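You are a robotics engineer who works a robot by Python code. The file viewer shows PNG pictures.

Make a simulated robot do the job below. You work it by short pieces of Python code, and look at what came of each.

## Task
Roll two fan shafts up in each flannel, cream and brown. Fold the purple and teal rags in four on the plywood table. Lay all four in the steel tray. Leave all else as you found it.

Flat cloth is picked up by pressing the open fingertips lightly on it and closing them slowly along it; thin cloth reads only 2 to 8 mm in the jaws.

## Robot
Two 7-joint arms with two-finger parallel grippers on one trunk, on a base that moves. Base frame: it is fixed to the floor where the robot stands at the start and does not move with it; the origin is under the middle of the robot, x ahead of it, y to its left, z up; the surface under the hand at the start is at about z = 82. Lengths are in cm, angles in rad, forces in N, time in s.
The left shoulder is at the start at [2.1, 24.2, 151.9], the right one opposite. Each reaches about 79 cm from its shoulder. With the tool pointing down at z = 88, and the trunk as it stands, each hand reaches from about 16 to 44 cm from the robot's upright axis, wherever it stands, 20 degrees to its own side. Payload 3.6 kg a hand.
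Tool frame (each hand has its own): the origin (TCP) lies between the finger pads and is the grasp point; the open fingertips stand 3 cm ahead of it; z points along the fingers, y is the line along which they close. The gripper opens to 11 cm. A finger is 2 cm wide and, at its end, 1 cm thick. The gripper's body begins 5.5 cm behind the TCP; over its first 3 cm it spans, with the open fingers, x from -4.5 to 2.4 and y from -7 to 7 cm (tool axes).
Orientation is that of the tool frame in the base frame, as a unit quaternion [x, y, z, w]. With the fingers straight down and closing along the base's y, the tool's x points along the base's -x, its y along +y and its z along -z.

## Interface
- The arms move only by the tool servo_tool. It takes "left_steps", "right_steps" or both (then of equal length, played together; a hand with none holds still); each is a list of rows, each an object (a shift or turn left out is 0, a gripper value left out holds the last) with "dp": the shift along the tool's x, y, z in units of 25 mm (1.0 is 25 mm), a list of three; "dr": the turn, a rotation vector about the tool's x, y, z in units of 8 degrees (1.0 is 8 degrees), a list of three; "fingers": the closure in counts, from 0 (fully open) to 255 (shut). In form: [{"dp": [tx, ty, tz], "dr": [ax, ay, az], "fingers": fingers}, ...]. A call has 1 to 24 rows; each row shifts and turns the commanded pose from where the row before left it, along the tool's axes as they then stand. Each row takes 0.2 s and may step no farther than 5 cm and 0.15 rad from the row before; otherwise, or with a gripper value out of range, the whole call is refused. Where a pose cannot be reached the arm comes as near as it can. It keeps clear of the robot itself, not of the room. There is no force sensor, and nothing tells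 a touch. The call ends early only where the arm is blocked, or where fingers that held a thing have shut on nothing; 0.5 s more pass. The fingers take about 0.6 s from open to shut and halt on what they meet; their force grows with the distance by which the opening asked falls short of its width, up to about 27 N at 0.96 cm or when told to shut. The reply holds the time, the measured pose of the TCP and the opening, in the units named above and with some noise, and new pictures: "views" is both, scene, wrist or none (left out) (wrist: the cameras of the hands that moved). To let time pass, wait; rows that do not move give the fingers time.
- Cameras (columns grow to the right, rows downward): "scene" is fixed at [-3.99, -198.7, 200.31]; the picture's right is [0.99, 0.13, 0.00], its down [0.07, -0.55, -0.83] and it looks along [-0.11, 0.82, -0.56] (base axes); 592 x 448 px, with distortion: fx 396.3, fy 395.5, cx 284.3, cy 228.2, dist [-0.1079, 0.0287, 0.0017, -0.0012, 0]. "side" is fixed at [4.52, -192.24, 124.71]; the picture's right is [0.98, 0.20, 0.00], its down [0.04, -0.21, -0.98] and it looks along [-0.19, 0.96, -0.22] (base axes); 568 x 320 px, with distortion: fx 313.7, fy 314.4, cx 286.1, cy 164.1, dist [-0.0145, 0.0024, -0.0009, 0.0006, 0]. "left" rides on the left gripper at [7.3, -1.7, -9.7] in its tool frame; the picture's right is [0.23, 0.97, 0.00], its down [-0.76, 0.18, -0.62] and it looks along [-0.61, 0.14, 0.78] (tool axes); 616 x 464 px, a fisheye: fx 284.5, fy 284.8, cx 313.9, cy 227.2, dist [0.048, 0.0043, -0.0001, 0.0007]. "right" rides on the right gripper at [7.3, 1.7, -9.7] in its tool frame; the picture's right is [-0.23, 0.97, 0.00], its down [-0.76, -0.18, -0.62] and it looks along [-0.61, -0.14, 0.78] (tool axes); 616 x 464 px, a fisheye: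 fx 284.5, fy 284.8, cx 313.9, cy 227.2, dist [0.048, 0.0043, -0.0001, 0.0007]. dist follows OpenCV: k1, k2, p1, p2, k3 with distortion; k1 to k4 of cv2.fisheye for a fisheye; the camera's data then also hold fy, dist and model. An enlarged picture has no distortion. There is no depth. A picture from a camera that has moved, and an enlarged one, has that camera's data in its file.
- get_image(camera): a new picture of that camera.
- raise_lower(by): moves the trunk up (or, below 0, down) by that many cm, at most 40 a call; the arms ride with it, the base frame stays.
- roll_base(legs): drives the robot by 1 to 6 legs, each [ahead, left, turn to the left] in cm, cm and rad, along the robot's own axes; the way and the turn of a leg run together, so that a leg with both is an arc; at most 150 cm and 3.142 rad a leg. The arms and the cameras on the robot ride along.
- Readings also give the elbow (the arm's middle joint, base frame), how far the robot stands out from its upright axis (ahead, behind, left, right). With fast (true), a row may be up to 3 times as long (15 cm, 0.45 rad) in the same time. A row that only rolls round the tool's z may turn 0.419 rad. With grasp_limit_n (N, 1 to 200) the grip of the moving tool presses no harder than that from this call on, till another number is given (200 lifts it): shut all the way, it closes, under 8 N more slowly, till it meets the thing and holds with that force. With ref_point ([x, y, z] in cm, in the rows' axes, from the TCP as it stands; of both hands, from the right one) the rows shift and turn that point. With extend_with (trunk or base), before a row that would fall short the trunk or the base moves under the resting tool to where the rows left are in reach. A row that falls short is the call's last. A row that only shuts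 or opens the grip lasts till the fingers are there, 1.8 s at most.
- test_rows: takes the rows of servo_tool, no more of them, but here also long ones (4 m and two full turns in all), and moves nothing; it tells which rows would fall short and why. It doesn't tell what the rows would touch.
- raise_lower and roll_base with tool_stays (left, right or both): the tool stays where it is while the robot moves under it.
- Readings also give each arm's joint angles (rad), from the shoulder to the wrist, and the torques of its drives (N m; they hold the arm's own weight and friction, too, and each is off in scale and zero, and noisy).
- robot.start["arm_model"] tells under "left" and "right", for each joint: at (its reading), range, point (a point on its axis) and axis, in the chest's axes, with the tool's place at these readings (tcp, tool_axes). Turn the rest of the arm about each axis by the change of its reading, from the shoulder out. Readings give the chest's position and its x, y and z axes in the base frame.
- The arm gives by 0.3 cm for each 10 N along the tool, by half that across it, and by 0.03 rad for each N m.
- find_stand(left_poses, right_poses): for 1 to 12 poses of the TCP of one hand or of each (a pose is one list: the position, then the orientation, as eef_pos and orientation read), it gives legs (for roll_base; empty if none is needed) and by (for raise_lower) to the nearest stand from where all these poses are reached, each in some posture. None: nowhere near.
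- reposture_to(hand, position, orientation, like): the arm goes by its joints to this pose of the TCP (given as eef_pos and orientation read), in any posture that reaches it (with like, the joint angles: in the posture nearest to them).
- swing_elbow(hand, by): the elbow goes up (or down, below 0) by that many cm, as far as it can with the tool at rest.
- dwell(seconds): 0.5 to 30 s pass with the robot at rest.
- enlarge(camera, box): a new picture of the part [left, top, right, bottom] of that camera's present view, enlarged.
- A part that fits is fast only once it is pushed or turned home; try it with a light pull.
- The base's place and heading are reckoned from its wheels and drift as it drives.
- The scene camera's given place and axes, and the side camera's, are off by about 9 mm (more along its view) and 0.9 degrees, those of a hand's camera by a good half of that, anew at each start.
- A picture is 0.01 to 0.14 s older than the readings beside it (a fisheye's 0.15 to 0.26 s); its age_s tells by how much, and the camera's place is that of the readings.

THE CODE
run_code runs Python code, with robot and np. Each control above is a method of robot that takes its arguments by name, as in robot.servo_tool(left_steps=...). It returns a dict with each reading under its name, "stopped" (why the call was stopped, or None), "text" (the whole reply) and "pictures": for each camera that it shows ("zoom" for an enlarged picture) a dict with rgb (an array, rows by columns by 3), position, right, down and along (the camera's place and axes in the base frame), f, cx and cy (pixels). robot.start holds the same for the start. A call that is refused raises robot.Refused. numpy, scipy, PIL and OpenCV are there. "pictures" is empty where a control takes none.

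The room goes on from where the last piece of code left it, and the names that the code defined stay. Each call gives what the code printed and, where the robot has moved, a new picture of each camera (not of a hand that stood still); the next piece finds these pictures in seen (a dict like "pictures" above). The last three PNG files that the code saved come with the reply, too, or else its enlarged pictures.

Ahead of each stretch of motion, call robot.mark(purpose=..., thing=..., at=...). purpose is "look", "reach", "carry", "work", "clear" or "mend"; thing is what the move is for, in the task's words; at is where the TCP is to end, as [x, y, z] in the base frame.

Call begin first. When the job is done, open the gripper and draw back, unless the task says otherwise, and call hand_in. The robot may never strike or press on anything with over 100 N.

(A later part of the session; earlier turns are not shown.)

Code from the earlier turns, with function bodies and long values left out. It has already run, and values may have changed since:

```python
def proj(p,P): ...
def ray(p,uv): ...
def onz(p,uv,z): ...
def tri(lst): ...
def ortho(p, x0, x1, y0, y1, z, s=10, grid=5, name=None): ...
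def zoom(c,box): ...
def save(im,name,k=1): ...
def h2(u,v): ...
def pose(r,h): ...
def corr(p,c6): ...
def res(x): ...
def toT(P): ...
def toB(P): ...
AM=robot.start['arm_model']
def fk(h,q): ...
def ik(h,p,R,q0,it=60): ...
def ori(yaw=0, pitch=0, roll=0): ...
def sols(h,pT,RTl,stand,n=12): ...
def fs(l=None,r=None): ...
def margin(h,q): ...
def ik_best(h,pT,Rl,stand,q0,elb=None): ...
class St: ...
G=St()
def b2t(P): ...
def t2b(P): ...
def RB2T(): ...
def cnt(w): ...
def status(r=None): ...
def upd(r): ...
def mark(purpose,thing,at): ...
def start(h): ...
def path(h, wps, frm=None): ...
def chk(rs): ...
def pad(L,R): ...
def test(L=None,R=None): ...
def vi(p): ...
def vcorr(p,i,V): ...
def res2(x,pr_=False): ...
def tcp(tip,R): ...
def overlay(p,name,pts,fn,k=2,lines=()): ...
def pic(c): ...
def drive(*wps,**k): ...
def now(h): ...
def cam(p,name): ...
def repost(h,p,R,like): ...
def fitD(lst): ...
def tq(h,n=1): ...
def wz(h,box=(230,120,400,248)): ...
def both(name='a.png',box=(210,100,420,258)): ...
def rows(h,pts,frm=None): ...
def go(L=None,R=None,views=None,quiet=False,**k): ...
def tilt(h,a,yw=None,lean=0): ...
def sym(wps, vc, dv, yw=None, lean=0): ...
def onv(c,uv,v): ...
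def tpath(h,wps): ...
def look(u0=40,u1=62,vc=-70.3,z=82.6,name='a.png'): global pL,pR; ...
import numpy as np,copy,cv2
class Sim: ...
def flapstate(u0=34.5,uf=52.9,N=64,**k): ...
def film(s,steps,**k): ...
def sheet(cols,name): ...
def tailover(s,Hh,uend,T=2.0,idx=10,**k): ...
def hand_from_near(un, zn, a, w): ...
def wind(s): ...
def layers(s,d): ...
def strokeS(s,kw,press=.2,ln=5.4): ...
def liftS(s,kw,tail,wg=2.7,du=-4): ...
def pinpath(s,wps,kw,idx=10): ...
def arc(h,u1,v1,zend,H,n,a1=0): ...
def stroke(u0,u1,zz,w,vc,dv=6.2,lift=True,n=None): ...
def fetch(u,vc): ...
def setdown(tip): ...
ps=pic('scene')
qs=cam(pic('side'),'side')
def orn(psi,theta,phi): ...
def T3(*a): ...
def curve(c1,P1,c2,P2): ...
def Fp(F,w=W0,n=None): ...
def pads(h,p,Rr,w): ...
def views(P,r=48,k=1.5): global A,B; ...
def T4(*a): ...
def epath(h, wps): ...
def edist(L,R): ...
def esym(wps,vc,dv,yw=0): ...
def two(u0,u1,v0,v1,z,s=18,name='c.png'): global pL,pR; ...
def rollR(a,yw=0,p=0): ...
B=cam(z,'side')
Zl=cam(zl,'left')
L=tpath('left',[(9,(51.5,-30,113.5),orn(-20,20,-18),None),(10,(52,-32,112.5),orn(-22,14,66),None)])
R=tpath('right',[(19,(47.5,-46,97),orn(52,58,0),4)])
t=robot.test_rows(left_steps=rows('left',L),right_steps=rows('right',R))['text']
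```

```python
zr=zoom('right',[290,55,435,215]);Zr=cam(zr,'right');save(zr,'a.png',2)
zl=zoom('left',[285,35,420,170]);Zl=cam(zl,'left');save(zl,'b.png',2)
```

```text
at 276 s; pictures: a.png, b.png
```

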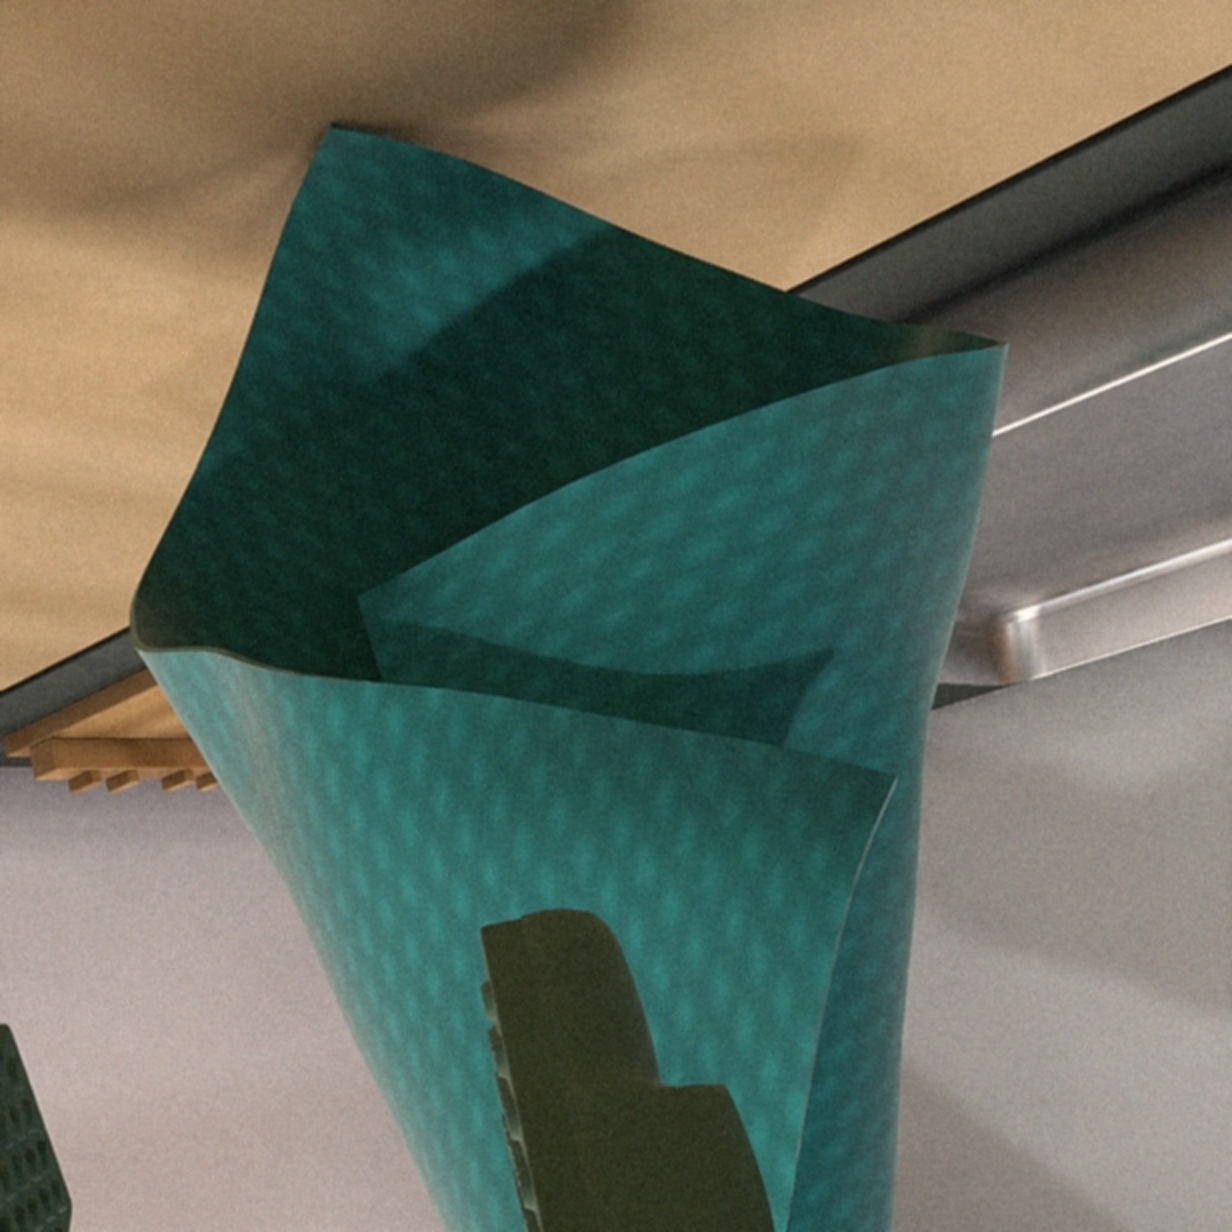

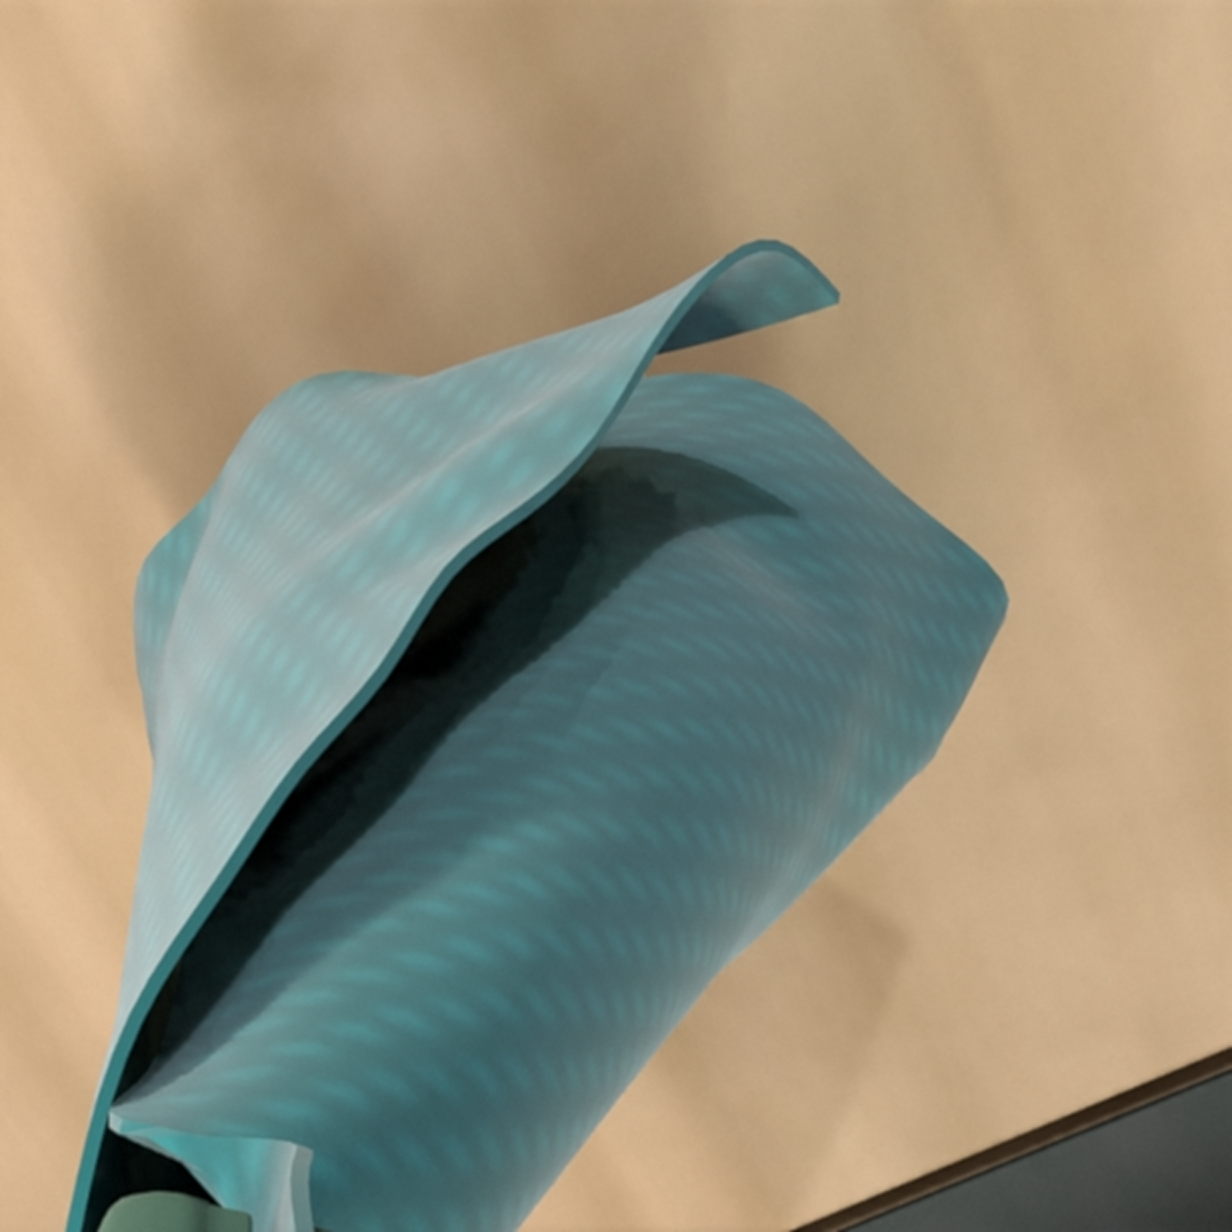

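```python
c_=T3((Zr,(894,776)),(Zl,(838,298)));print('c',c_)
Et=curve(Zr,[(866,850),(838,930),(818,1030),(800,1150)],Zl,[(838,298),(805,257),(770,241),(735,252),(690,300),(640,375),(590,452),(530,510),(455,572),(380,670)])
Eo=curve(Zl,[(790,317),(730,335),(665,352)],Zr,[(894,776),(780,747),(620,714),(470,692),(330,680),(220,652)])
print('inner',T3((Zr,(1006,346)),(Zl,(1005,598))), T3((Zr,(358,600)),(B,(603,530))))
Ei=curve(Zr,[(900,368),(780,400),(650,450)],Zl,[(1005,598),(950,537),(870,470),(800,400),(750,378),(650,376)])
```

```text
c (array([ 47.26, -33.75,  94.65]), [0.13, 0.13])
(866, 850) [ 47.41 -34.25  95.52] [0.0, 0.0]
(838, 930) [ 47.64 -34.87  96.47] [0.0, 0.0]
(818, 1030) [ 48.04 -35.03  97.69] [0.0, 0.0]
(800, 1150) [ 48.66 -34.86  99.22] [0.0, 0.0]
(790, 317) [ 47.99 -33.87  94.18] [0.01, 0.01]
(730, 335) [ 48.75 -34.05  93.77] [0.0, 0.0]
(665, 352) [ 49.6  -34.27  93.35] [0.0, 0.0]
inner (array([ 47.18, -28.15,  88.41]), [0.15, 0.15]) (array([ 50.6 , -39.54,  91.23]), [0.35, 0.35])
(900, 368) [ 47.88 -29.88  88.63] [0.0, 0.0]
(780, 400) [ 48.71 -31.99  89.03] [0.01, 0.01]
(650, 450) [ 49.98 -33.44  89.38] [0.01, 0.01]
at 276 s; pictures: none, as the robot has not moved
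```

```python
E=np.array([47.7,-34.8,96.7])
for ps_,th in[(0,62),(10,62),(20,62),(10,55)]:
    Ra=orn(ps_,th,0);za=Ra.apply([0,0,1])
    R=tpath('right',[(8,E-za*2.2,Ra,3),(3,E+za*2.6,Ra,None)])
    print(ps_,th,end=' ');test(None,R)
```

```text
0 62 right 11 (np.float64(2.65), np.float64(0.114)) right hand would fall short: row 1, 2, 3, 4, 5, 6, 7, 8 (row 1: joint 4 at its end (1 is at the shoulder); short by 1.3 cm and 0.052 rad; another posture of the arm reaches the last pose; with extend_with the robot looks for a place from which the rows are in reach)
10 62 right 11 (np.float64(2.36), np.float64(0.092)) right hand would fall short: row 1, 2, 3, 4, 5, 6, 7, 8 (row 1: joint 4 at its end (1 is at the shoulder); short by 0.9 cm and 0.035 rad; another posture of the arm reaches the last pose; with extend_with the robot looks for a place from which the rows are in reach)
20 62 right 11 (np.float64(2.1), np.float64(0.07)) right hand would fall short: row 1, 2, 3, 4, 5, 6, 7, 8 (row 1: joint 4 at its end (1 is at the shoulder); short by 0.6 cm and 0.017 rad; another posture of the arm reaches the last pose; with extend_with the robot looks for a place from which the rows are in reach)
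10 55 right 11 (np.float64(2.38), np.float64(0.092)) right hand would fall short: row 1, 2, 3, 4, 5, 6, 7, 8 (row 1: joint 4 at its end (1 is at the shoulder); short by 0.9 cm and 0.035 rad; another posture of the arm reaches the last pose; with extend_with the robot looks for a place from which the rows are in reach)
at 276 s; pictures: scene, side
```

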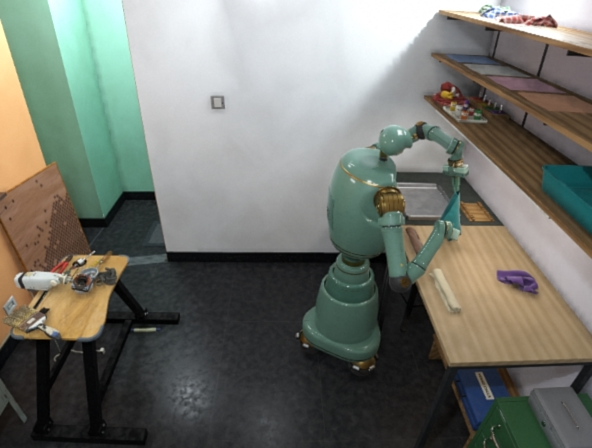

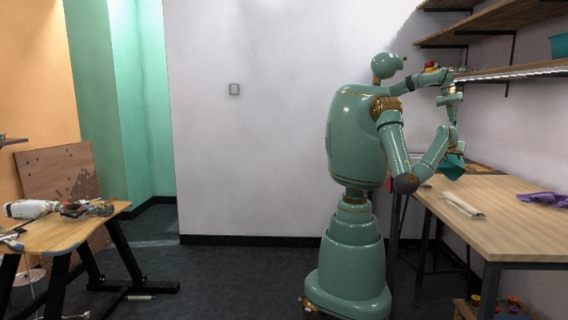

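```python
for du in(0,3):
  for ps_,th in[(5,72),(15,72)]:
    Ra=orn(ps_,th,0);za=Ra.apply([0,0,1]);E=np.array([47.7+du,-34.8,96.7+du*.15])
    R=tpath('right',[(4,(48+du*.7,-41,96.8),orn(36,67,0),3.4),(5,E-za*2.0,Ra,3),(3,E+za*2.6,Ra,None)])
    print(du,ps_,th,end=' ');test(None,R)
```

```text
0 5 72 right 12 (np.float64(2.2), np.float64(0.11)) right hand would fall short: row 3, 4, 5, 6, 7, 8, 9 (row 3: joint 4 at its end (1 is at the shoulder); short by 1.4 cm and 0.087 rad; the last pose is in reach with the trunk moved by 5.0 cm; with extend_with the robot looks for a place from which the rows are in reach)
0 15 72 right 12 (np.float64(2.15), np.float64(0.08)) right hand would fall short: row 3, 4, 5, 6, 7, 8, 9 (row 3: joint 4 at its end (1 is at the shoulder); short by 1.4 cm and 0.087 rad; another posture of the arm reaches the last pose; with extend_with the robot looks for a place from which the rows are in reach)
3 5 72 right 12 (np.float64(2.17), np.float64(0.11)) right hand would fall short: row 8, 9 (row 8: the arm would meet the robot's body; short by 1.3 cm and 0.087 rad; another posture of the arm reaches the last pose; with extend_with the robot looks for a place from which the rows are in reach)
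3 15 72 right 12 (np.float64(2.12), np.float64(0.08)) right hand would fall short: row 9 (row 9: the arm would meet the robot's body; short by 0.5 cm and 0.035 rad; another posture of the arm reaches the last pose; with extend_with the robot looks for a place from which the rows are in reach)
at 276 s; pictures: scene, side
```

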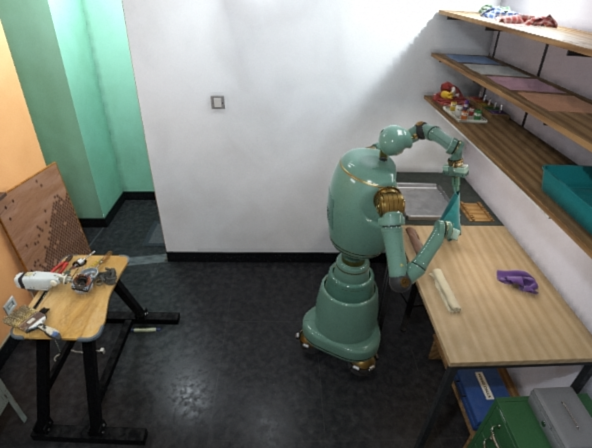

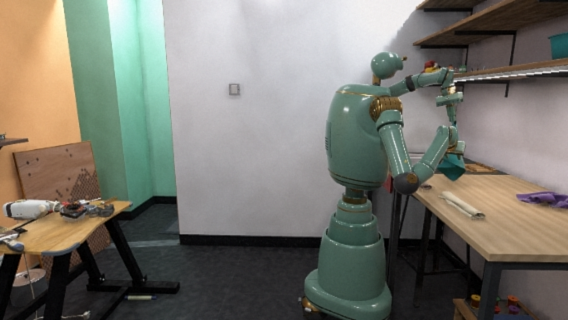

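```python
Ra=orn(22,70,0);za=Ra.apply([0,0,1]);E=np.array([51.3,-36.2,97.4])
L=tpath('left',[(7,(55,-32.5,113.2),orn(-18,21,72),None)])
R=tpath('right',[(3,(49,-42.5,97.3),orn(40,64,0),3.4),(4,E-za*2.6+[0,-.5,0],Ra,3)])
R2=tpath('right',[(3,(49,-42.5,97.3),orn(40,64,0),3.4),(4,E-za*2.6+[0,-.5,0],Ra,3),(3,E+za*2.6,Ra,None)])
Lp,Rp_=pad(L,R2)
t=robot.test_rows(left_steps=rows('left',Lp),right_steps=rows('right',Rp_))['text'];print(t,chk(rows('right',R)),chk(rows('left',L)))
print('wrist',L[-1][0]+L[-1][1].apply([0,0,-19]))
if 'every row' in t:
    mark('mend','teal rag',R2[-1][0]);go(L,R);status()
    zr=zoom('right',[230,90,410,270]);Zr=cam(zr,'right');save(zr,'a.png',2)
    zl=zoom('left',[275,35,430,180]);Zl=cam(zl,'left');save(zl,'b.png',2)
```

```text
right hand would fall short: row 4, 5, 6, 7 (row 4: joint 4 at its end (1 is at the shoulder); short by 1.2 cm and 0.07 rad; another posture of the arm reaches the last pose; with extend_with the robot looks for a place from which the rows are in reach) (np.float64(1.46), np.float64(0.083)) (np.float64(0.39), np.float64(0.03))
wrist [ 47.5  -30.06 133.74]
at 276 s; pictures: scene, side
```

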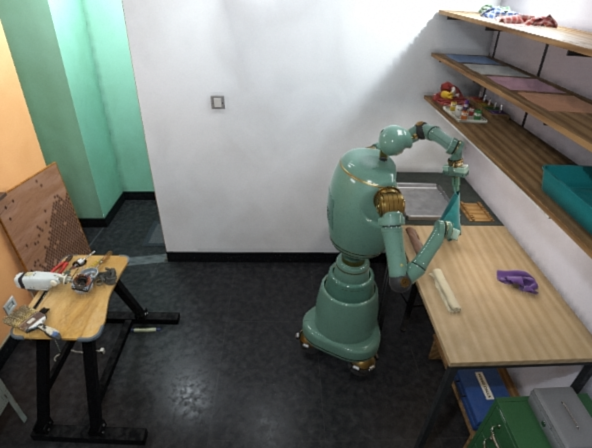

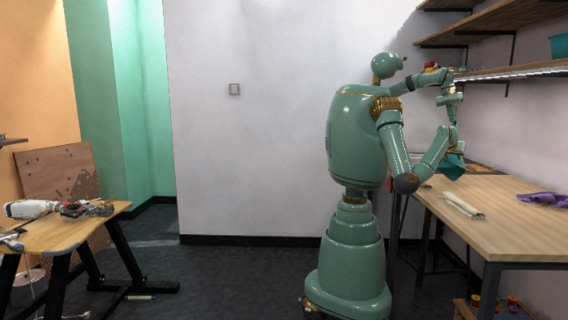

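```python
Ra=orn(22,70,0);za=Ra.apply([0,0,1]);E=np.array([51.6,-32.7,97.2])
L=tpath('left',[(8,(55.2,-29,113),orn(-18,21,72),None)])
W=[(4,(49.6,-39,97),orn(40,65,0),3.4),(4,E-za*2.4+[0,-.4,0],Ra,3)]
R=tpath('right',W);R2=tpath('right',W+[(3,E+za*2.6,Ra,None)])
Lp,Rp_=pad(L,R2)
t=robot.test_rows(left_steps=rows('left',Lp),right_steps=rows('right',Rp_))['text'];print(t,chk(rows('right',R)),chk(rows('left',L)))
if 'every row' in t:
    mark('mend','teal rag',R2[-1][0]);go(L,R);status()
    zr=zoom('right',[230,90,410,270]);Zr=cam(zr,'right');save(zr,'a.png',2)
    zl=zoom('left',[275,35,430,180]);Zl=cam(zl,'left');save(zl,'b.png',2)
```

```text
every row is in reach (np.float64(2.09), np.float64(0.081)) (np.float64(0.53), np.float64(0.026))
left err [-0.09  0.03  0.07] 0.3 w 0.2
right err [-0.13  0.    0.06] 0.5 w 3.12
left [ 54.09 -28.64 115.87] z [ 0.34 -0.11 -0.93] y [-0.75  0.57 -0.35] w 0.2 q [ 2.16  0.45 -1.62  1.82  2.2  -1.72  2.85] tq [13.46 -0.62  6.96 -2.59 -0.48 -0.03  0.12] elb [ 39.   2. 131.]
right [ 46.77 -35.    99.11] z [ 0.88  0.35 -0.34] y [-0.37  0.93 -0.  ] w 3.12 q [ 0.08 -0.01 -0.72  2.4   0.02 -1.37  0.61] tq [ 3.69 -2.23 -0.47  6.11 -0.13  0.81 -0.01] elb [ 13. -56.  88.]
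base [  5.21 -33.69] -0.003 chest [ 10.55 -33.69 119.12] [ 0.98  0.13 -0.14] stopped None t 278.1
at 280 s; pictures: scene, right, left, side, a.png, b.png
```

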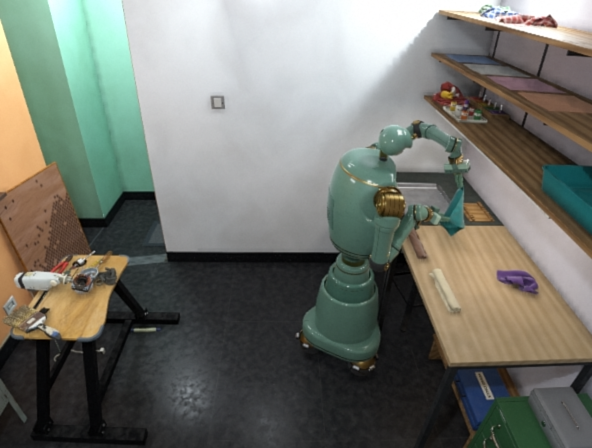

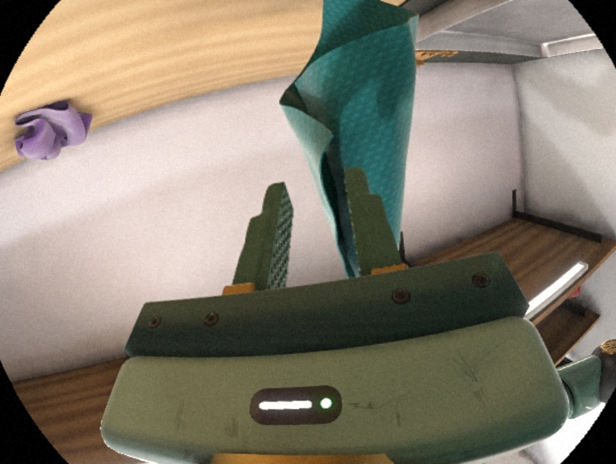

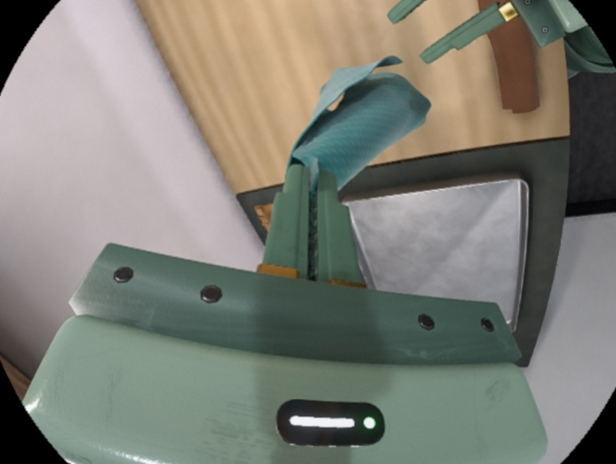

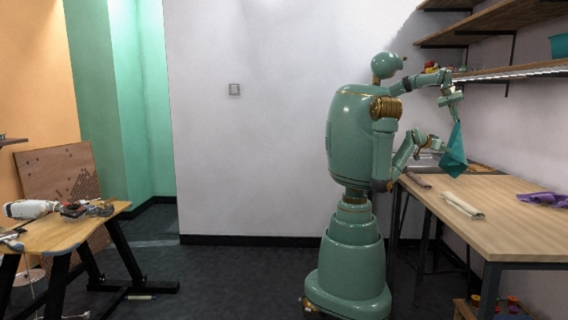

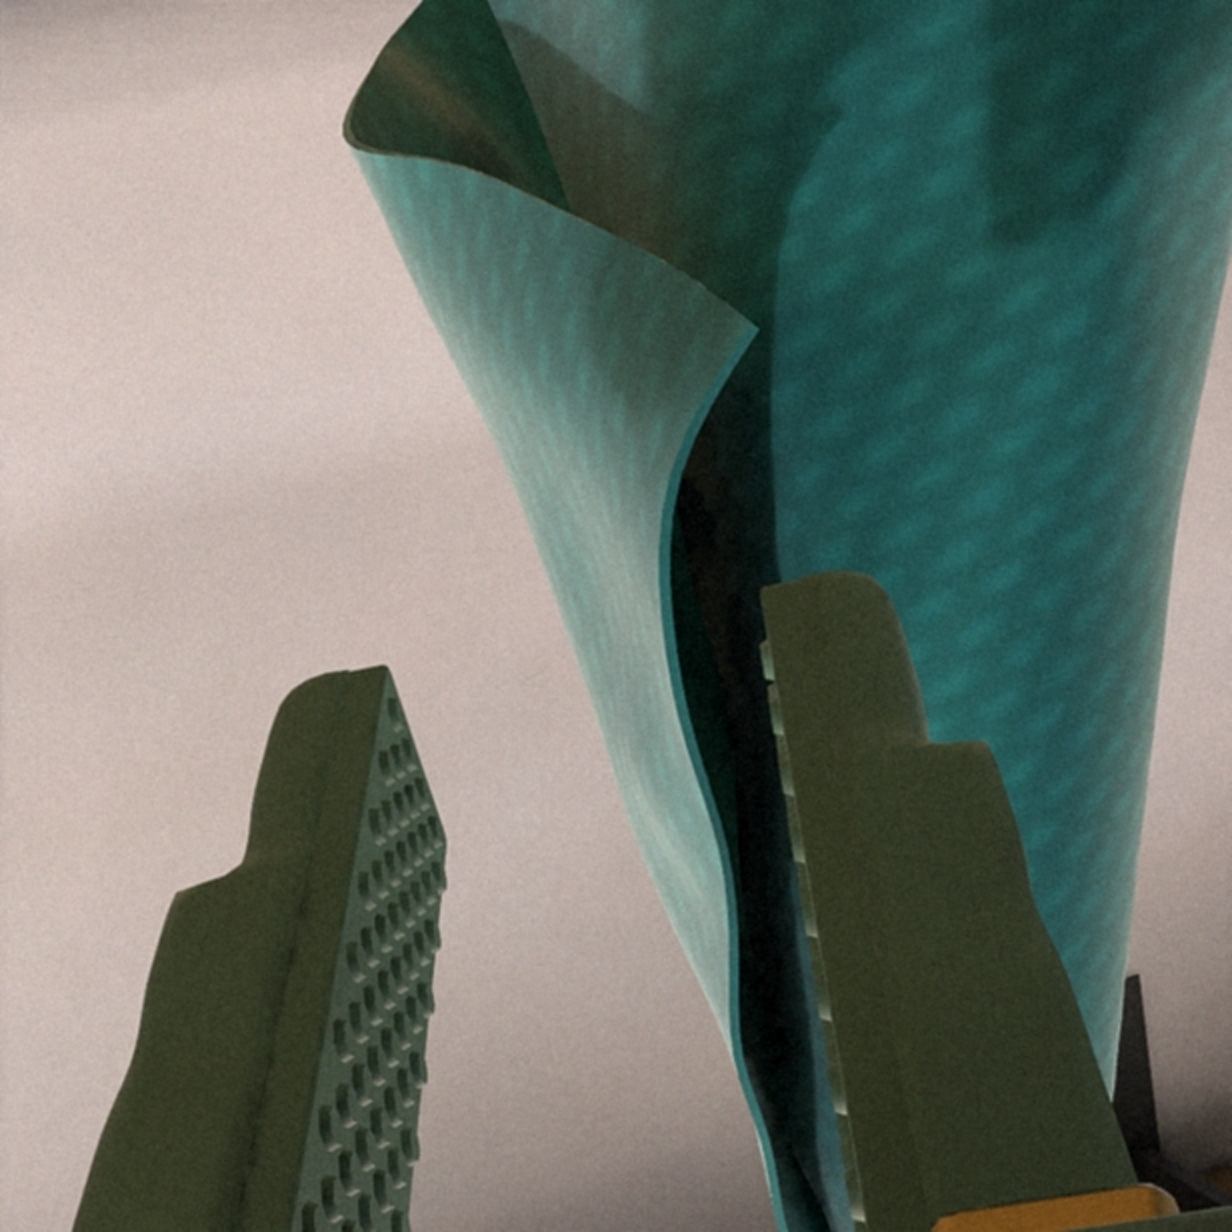

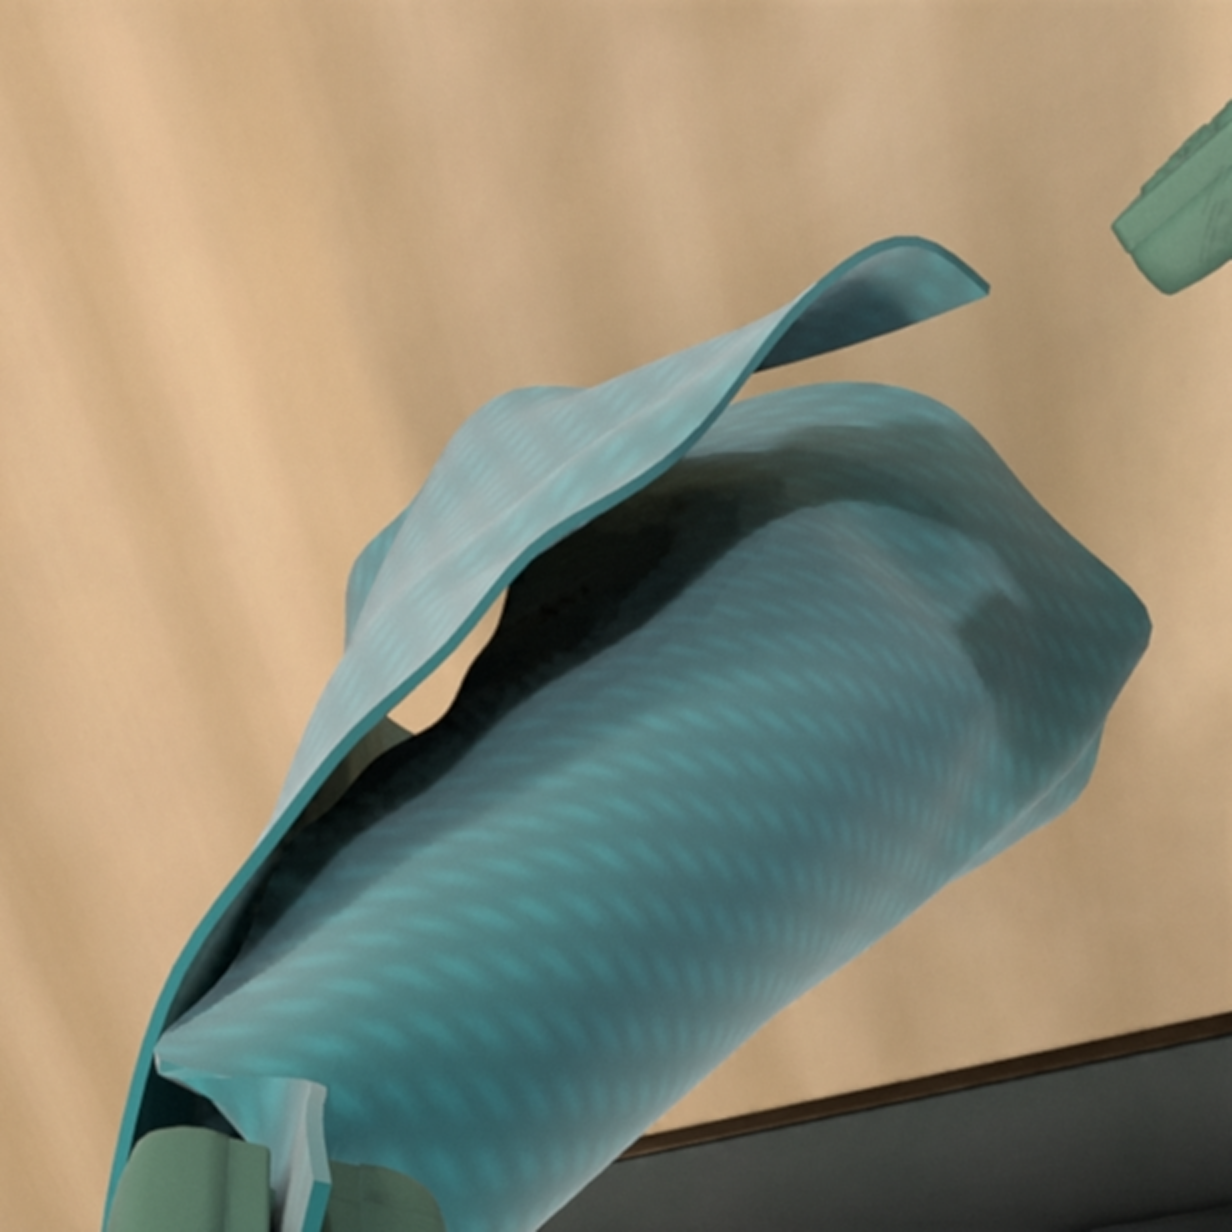

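```python
c_=T3((Zr,(757,327)),(Zl,(989,290)));print('c',c_)
Et=curve(Zr,[(715,395),(680,470),(665,560),(675,670),(710,790)],Zl,[(989,290),(955,258),(915,240),(880,246),(830,275),(780,330),(730,400),(680,457),(600,510),(530,557)])
Eo=curve(Zl,[(920,320),(840,347),(760,372)],Zr,[(757,327),(670,265),(570,212),(470,170),(400,154),(350,148)])
print(now('right')[0]+Ra.apply([0,0,3]))
```

```text
c (array([ 50.84, -31.67,  95.13]), [0.4, 0.4])
(715, 395) [ 50.88 -31.92  95.65] [0.16, 0.16]
(680, 470) [ 50.92 -32.21  96.26] [0.01, 0.01]
(665, 560) [ 50.99 -32.5   97.06] [0.0, 0.0]
(675, 670) [ 50.92 -32.65  98.11] [0.0, 0.0]
(710, 790) [ 50.69 -32.6   99.32] [0.0, 0.0]
(920, 320) [ 51.99 -31.94  94.12] [0.0, 0.0]
(840, 347) [ 53.1  -31.97  93.75] [0.0, 0.0]
(760, 372) [ 54.26 -32.03  93.39] [0.01, 0.01]
[ 49.38 -33.94  98.08]
at 280 s; pictures: none, as the robot has not moved
```

```python
c=proj(qs,np.array([[52,-32,97]]))[0];z=zoom('side',[c[0]-16,c[1]-9,c[0]+16,c[1]+9]);B=cam(z,'side')
E=np.array([51.3,-32.6,97.2])
overlay(z,'side',np.vstack([c_[0],Et,Eo]),'a.png',2,lines=pads('right',tcp(E+za*2.6,Ra),Ra,3)+pads('right',G.cmd['right'][0],Ra,3))
c=proj(cam(ps,'scene'),np.array([[52,-32,97]]))[0];z=zoom('scene',[c[0]-13,c[1]-10,c[0]+13,c[1]+10]);A=cam(z,'scene');save(z,'b.png',2)
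zr=zoom('right',[230,90,410,270]);Zr=cam(zr,'right');overlay(zr,'right',np.vstack([c_[0],Et,Eo]),'c.png',2,lines=pads('right',tcp(E+za*2.6,Ra),Ra,3));
```

```text
at 281 s; pictures: a.png, b.png, c.png
```

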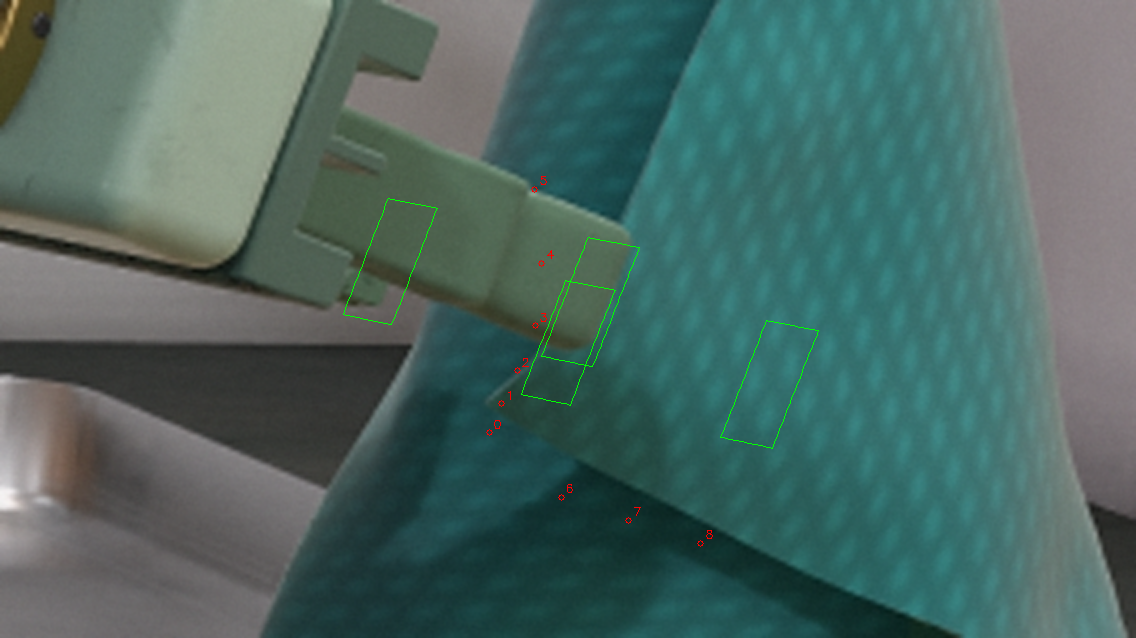

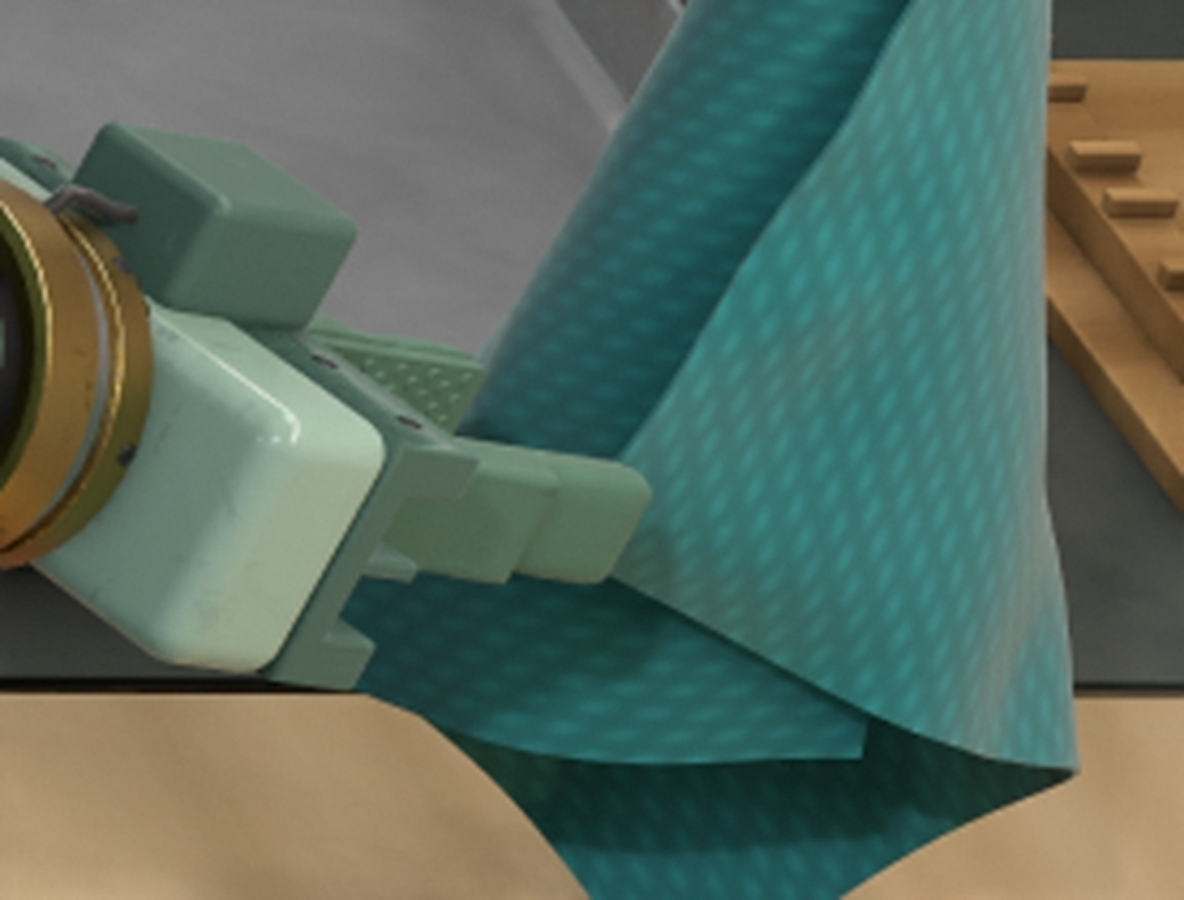

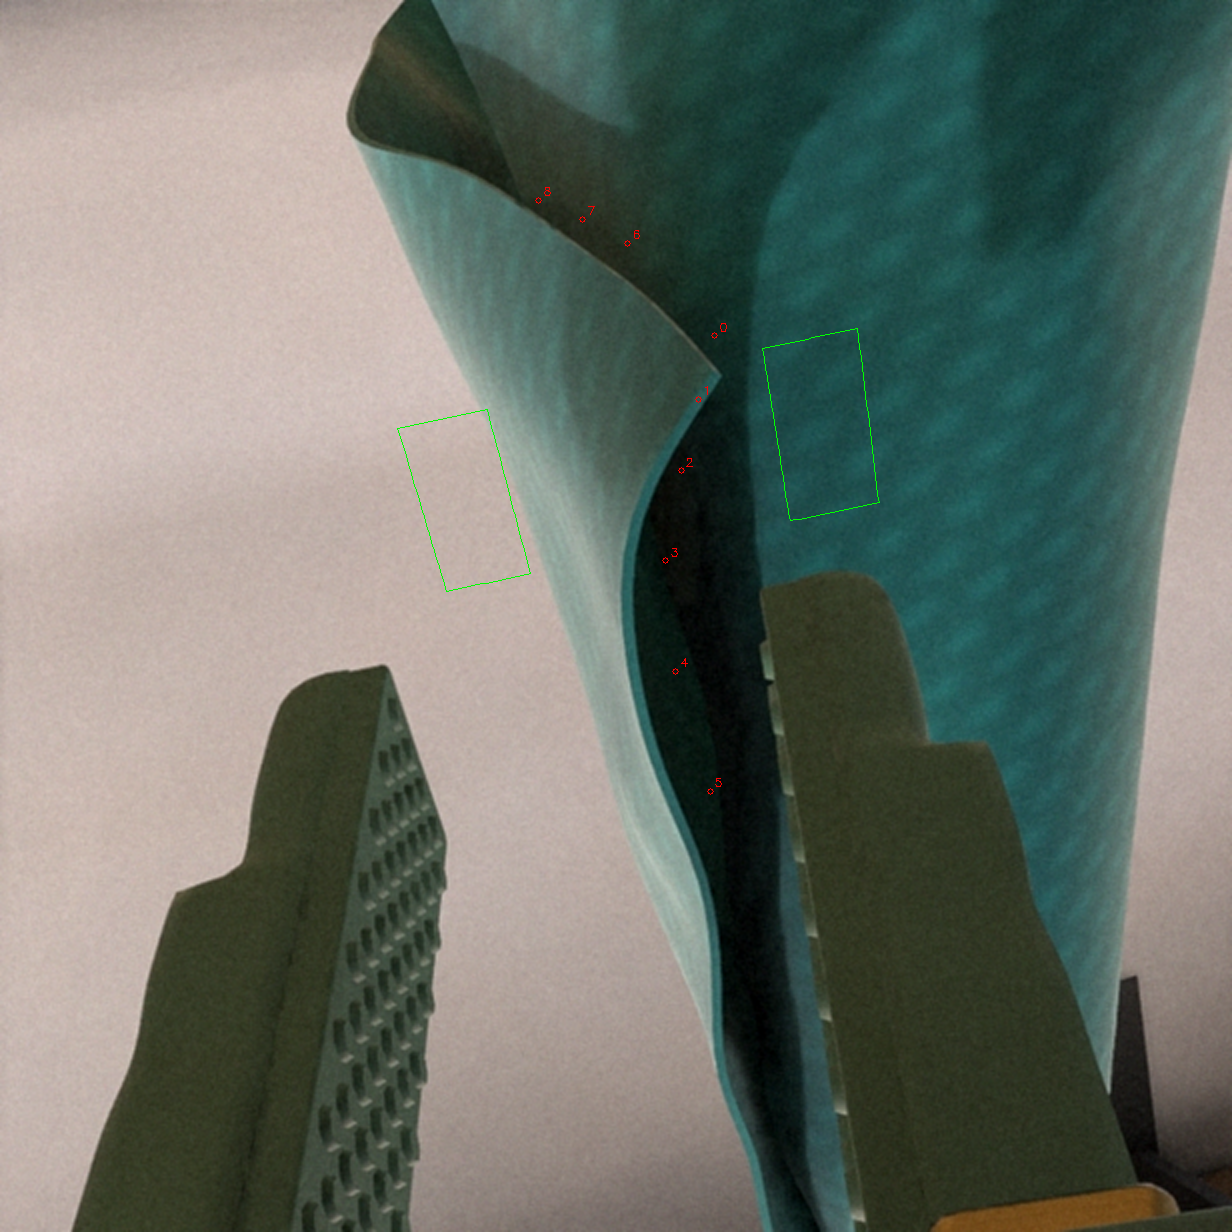

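```python
c2=T3((Zr,(720,376)),(B,(487,402)));print(c2)
E=c2[0]+np.array([.55,-.95,1.75])
R=tpath('right',[(4,E+za*2.55+[.1,-.25,0],Ra,2.6),(1,None,Ra,0)])
go(None,R);status()
save(zoom('right',[230,90,410,270]),'c.png',1.2)
views([52,-31,103],24,2)
```

```text
(array([ 50.79, -31.69,  95.56]), [0.06, 0.06])
right err [-0.1  -0.08  0.13] 0.4 w 0.2
left [ 54.09 -28.66 115.86] z [ 0.34 -0.11 -0.93] y [-0.75  0.57 -0.34] w 0.2 q [ 2.16  0.45 -1.62  1.82  2.2  -1.72  2.85] tq [13.08  0.04  6.95 -2.78 -0.46  0.01  0.05] elb [ 39.   2. 131.]
right [ 50.95 -33.13  97.59] z [ 0.87  0.35 -0.34] y [-0.37  0.93  0.  ] w 0.2 q [ 0.18 -0.05 -0.68  2.23  0.03 -1.28  0.61] tq [ 6.26 -3.21 -0.4   6.5  -0.18  0.72  0.02] elb [ 16. -55.  88.]
base [  5.21 -33.7 ] -0.003 chest [ 10.55 -33.7  119.12] [ 0.98  0.13 -0.14] stopped None t 282.4
at 283 s; pictures: scene, right, side, c.png, a.png, b.png
```

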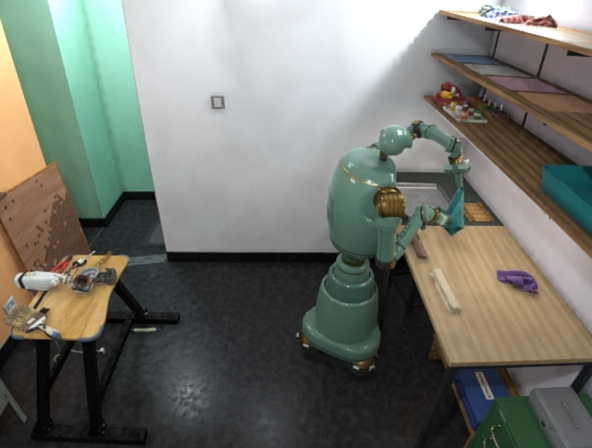

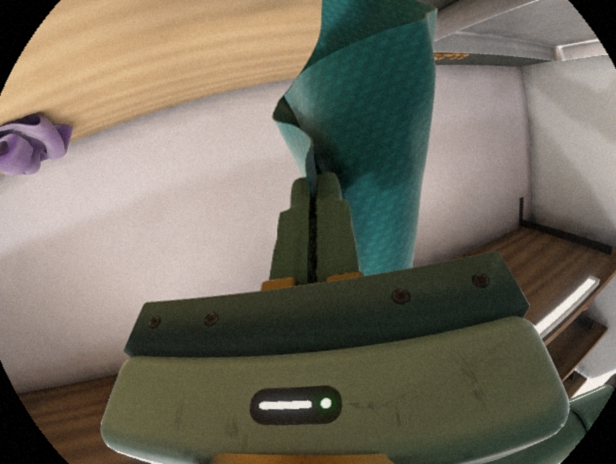

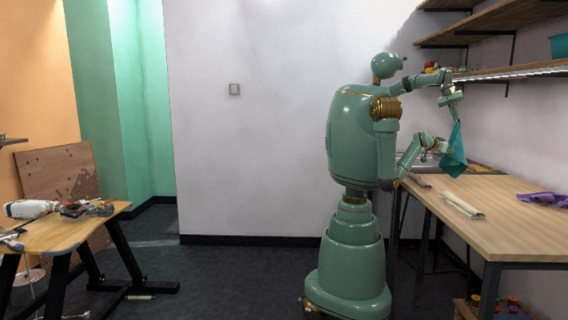

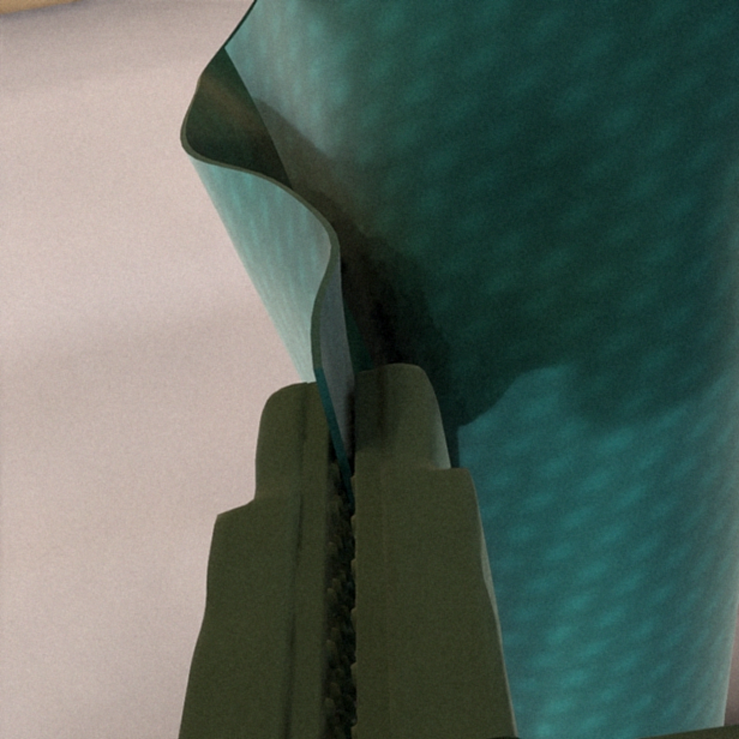

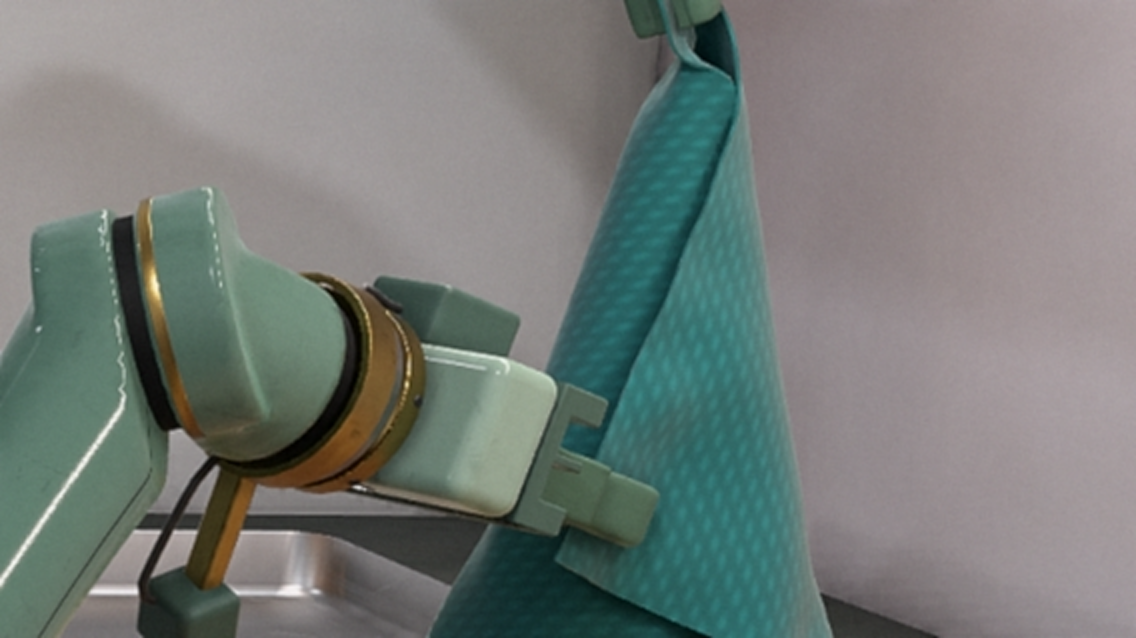

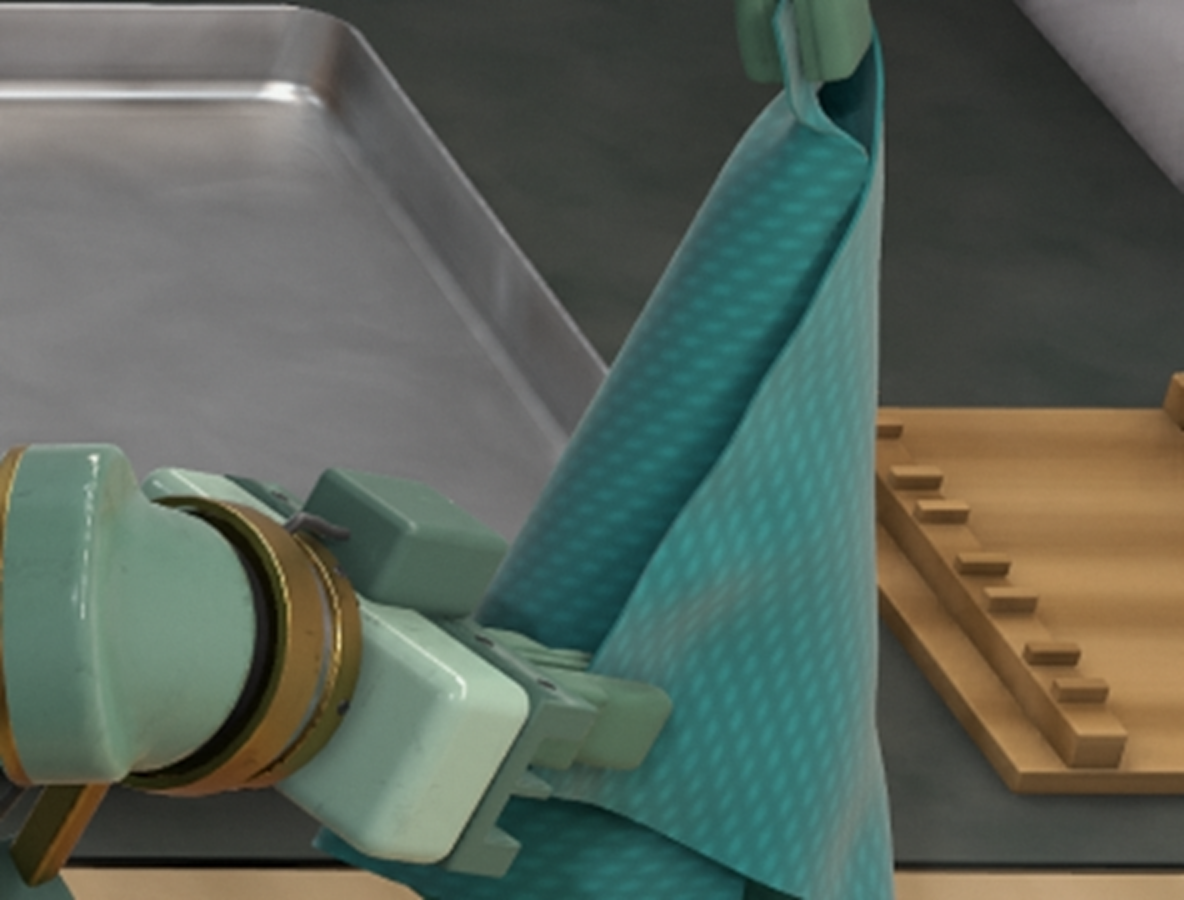

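```python
DEP={'left':2.4,'right':2.2};LEAN={'left':-16,'right':2}
L=epath('left',[(9,(52.5,-26.5,115),orn(-5,16,-12),None),(9,(49.5,-23.3,112),tilt('left',12,0,LEAN['left']),None)])
R=epath('right',[(9,(52,-36.5,101.5),orn(58,44,2),None),(9,(49.5,-43.1,112),tilt('right',12,0,LEAN['right']),None)])
print(edist(L,R))
t=robot.test_rows(left_steps=rows('left',L),right_steps=rows('right',R))['text'];print(t,chk(rows('right',R)),chk(rows('left',L)))
if 'every row' in t and max(chk(rows('left',L))[1],chk(rows('right',R))[1])<=.15:
    mark('work','teal rag',R[-1][0]);go(L,R);status();views([50,-33,100],34,2)
    pR=pic('right');pL=pic('left');save(np.hstack([pL['rgb'],pR['rgb']]),'c.png')
```

```text
[18.6 18.4 18.2 17.9 17.7 17.4 17.1 16.9 16.8 16.7 16.5 16.4 16.5 16.6 17.  17.7 18.6 19.8]
every row is in reach (np.float64(1.75), np.float64(0.096)) (np.float64(0.74), np.float64(0.146))
left err [-0.12  0.02  0.09] 0.3 w 0.2
right err [-0.11 -0.08  0.11] 0.4 w 0.2
left [ 49.26 -23.45 112.65] z [ 0.2   0.27 -0.94] y [0.98 0.   0.21] w 0.2 q [ 2.06  0.41 -1.57  1.9   2.56 -2.36  0.8 ] tq [12.55 -0.33  6.55 -2.53 -0.21 -0.27  0.01] elb [ 40.   0. 129.]
right [ 49.22 -43.21 112.89] z [ 0.2   0.03 -0.98] y [-0.98  0.   -0.2 ] w 0.2 q [ 1.76  0.5  -1.18  1.98  2.47 -2.4   0.79] tq [14.39  1.86  6.37 -0.03 -0.17 -0.07 -0.02] elb [ 41. -70. 121.]
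base [  5.21 -33.7 ] -0.003 chest [ 10.53 -33.68 119.18] [ 0.98  0.13 -0.14] stopped None t 286.7
at 289 s; pictures: scene, right, left, side, a.png, b.png, c.png
```

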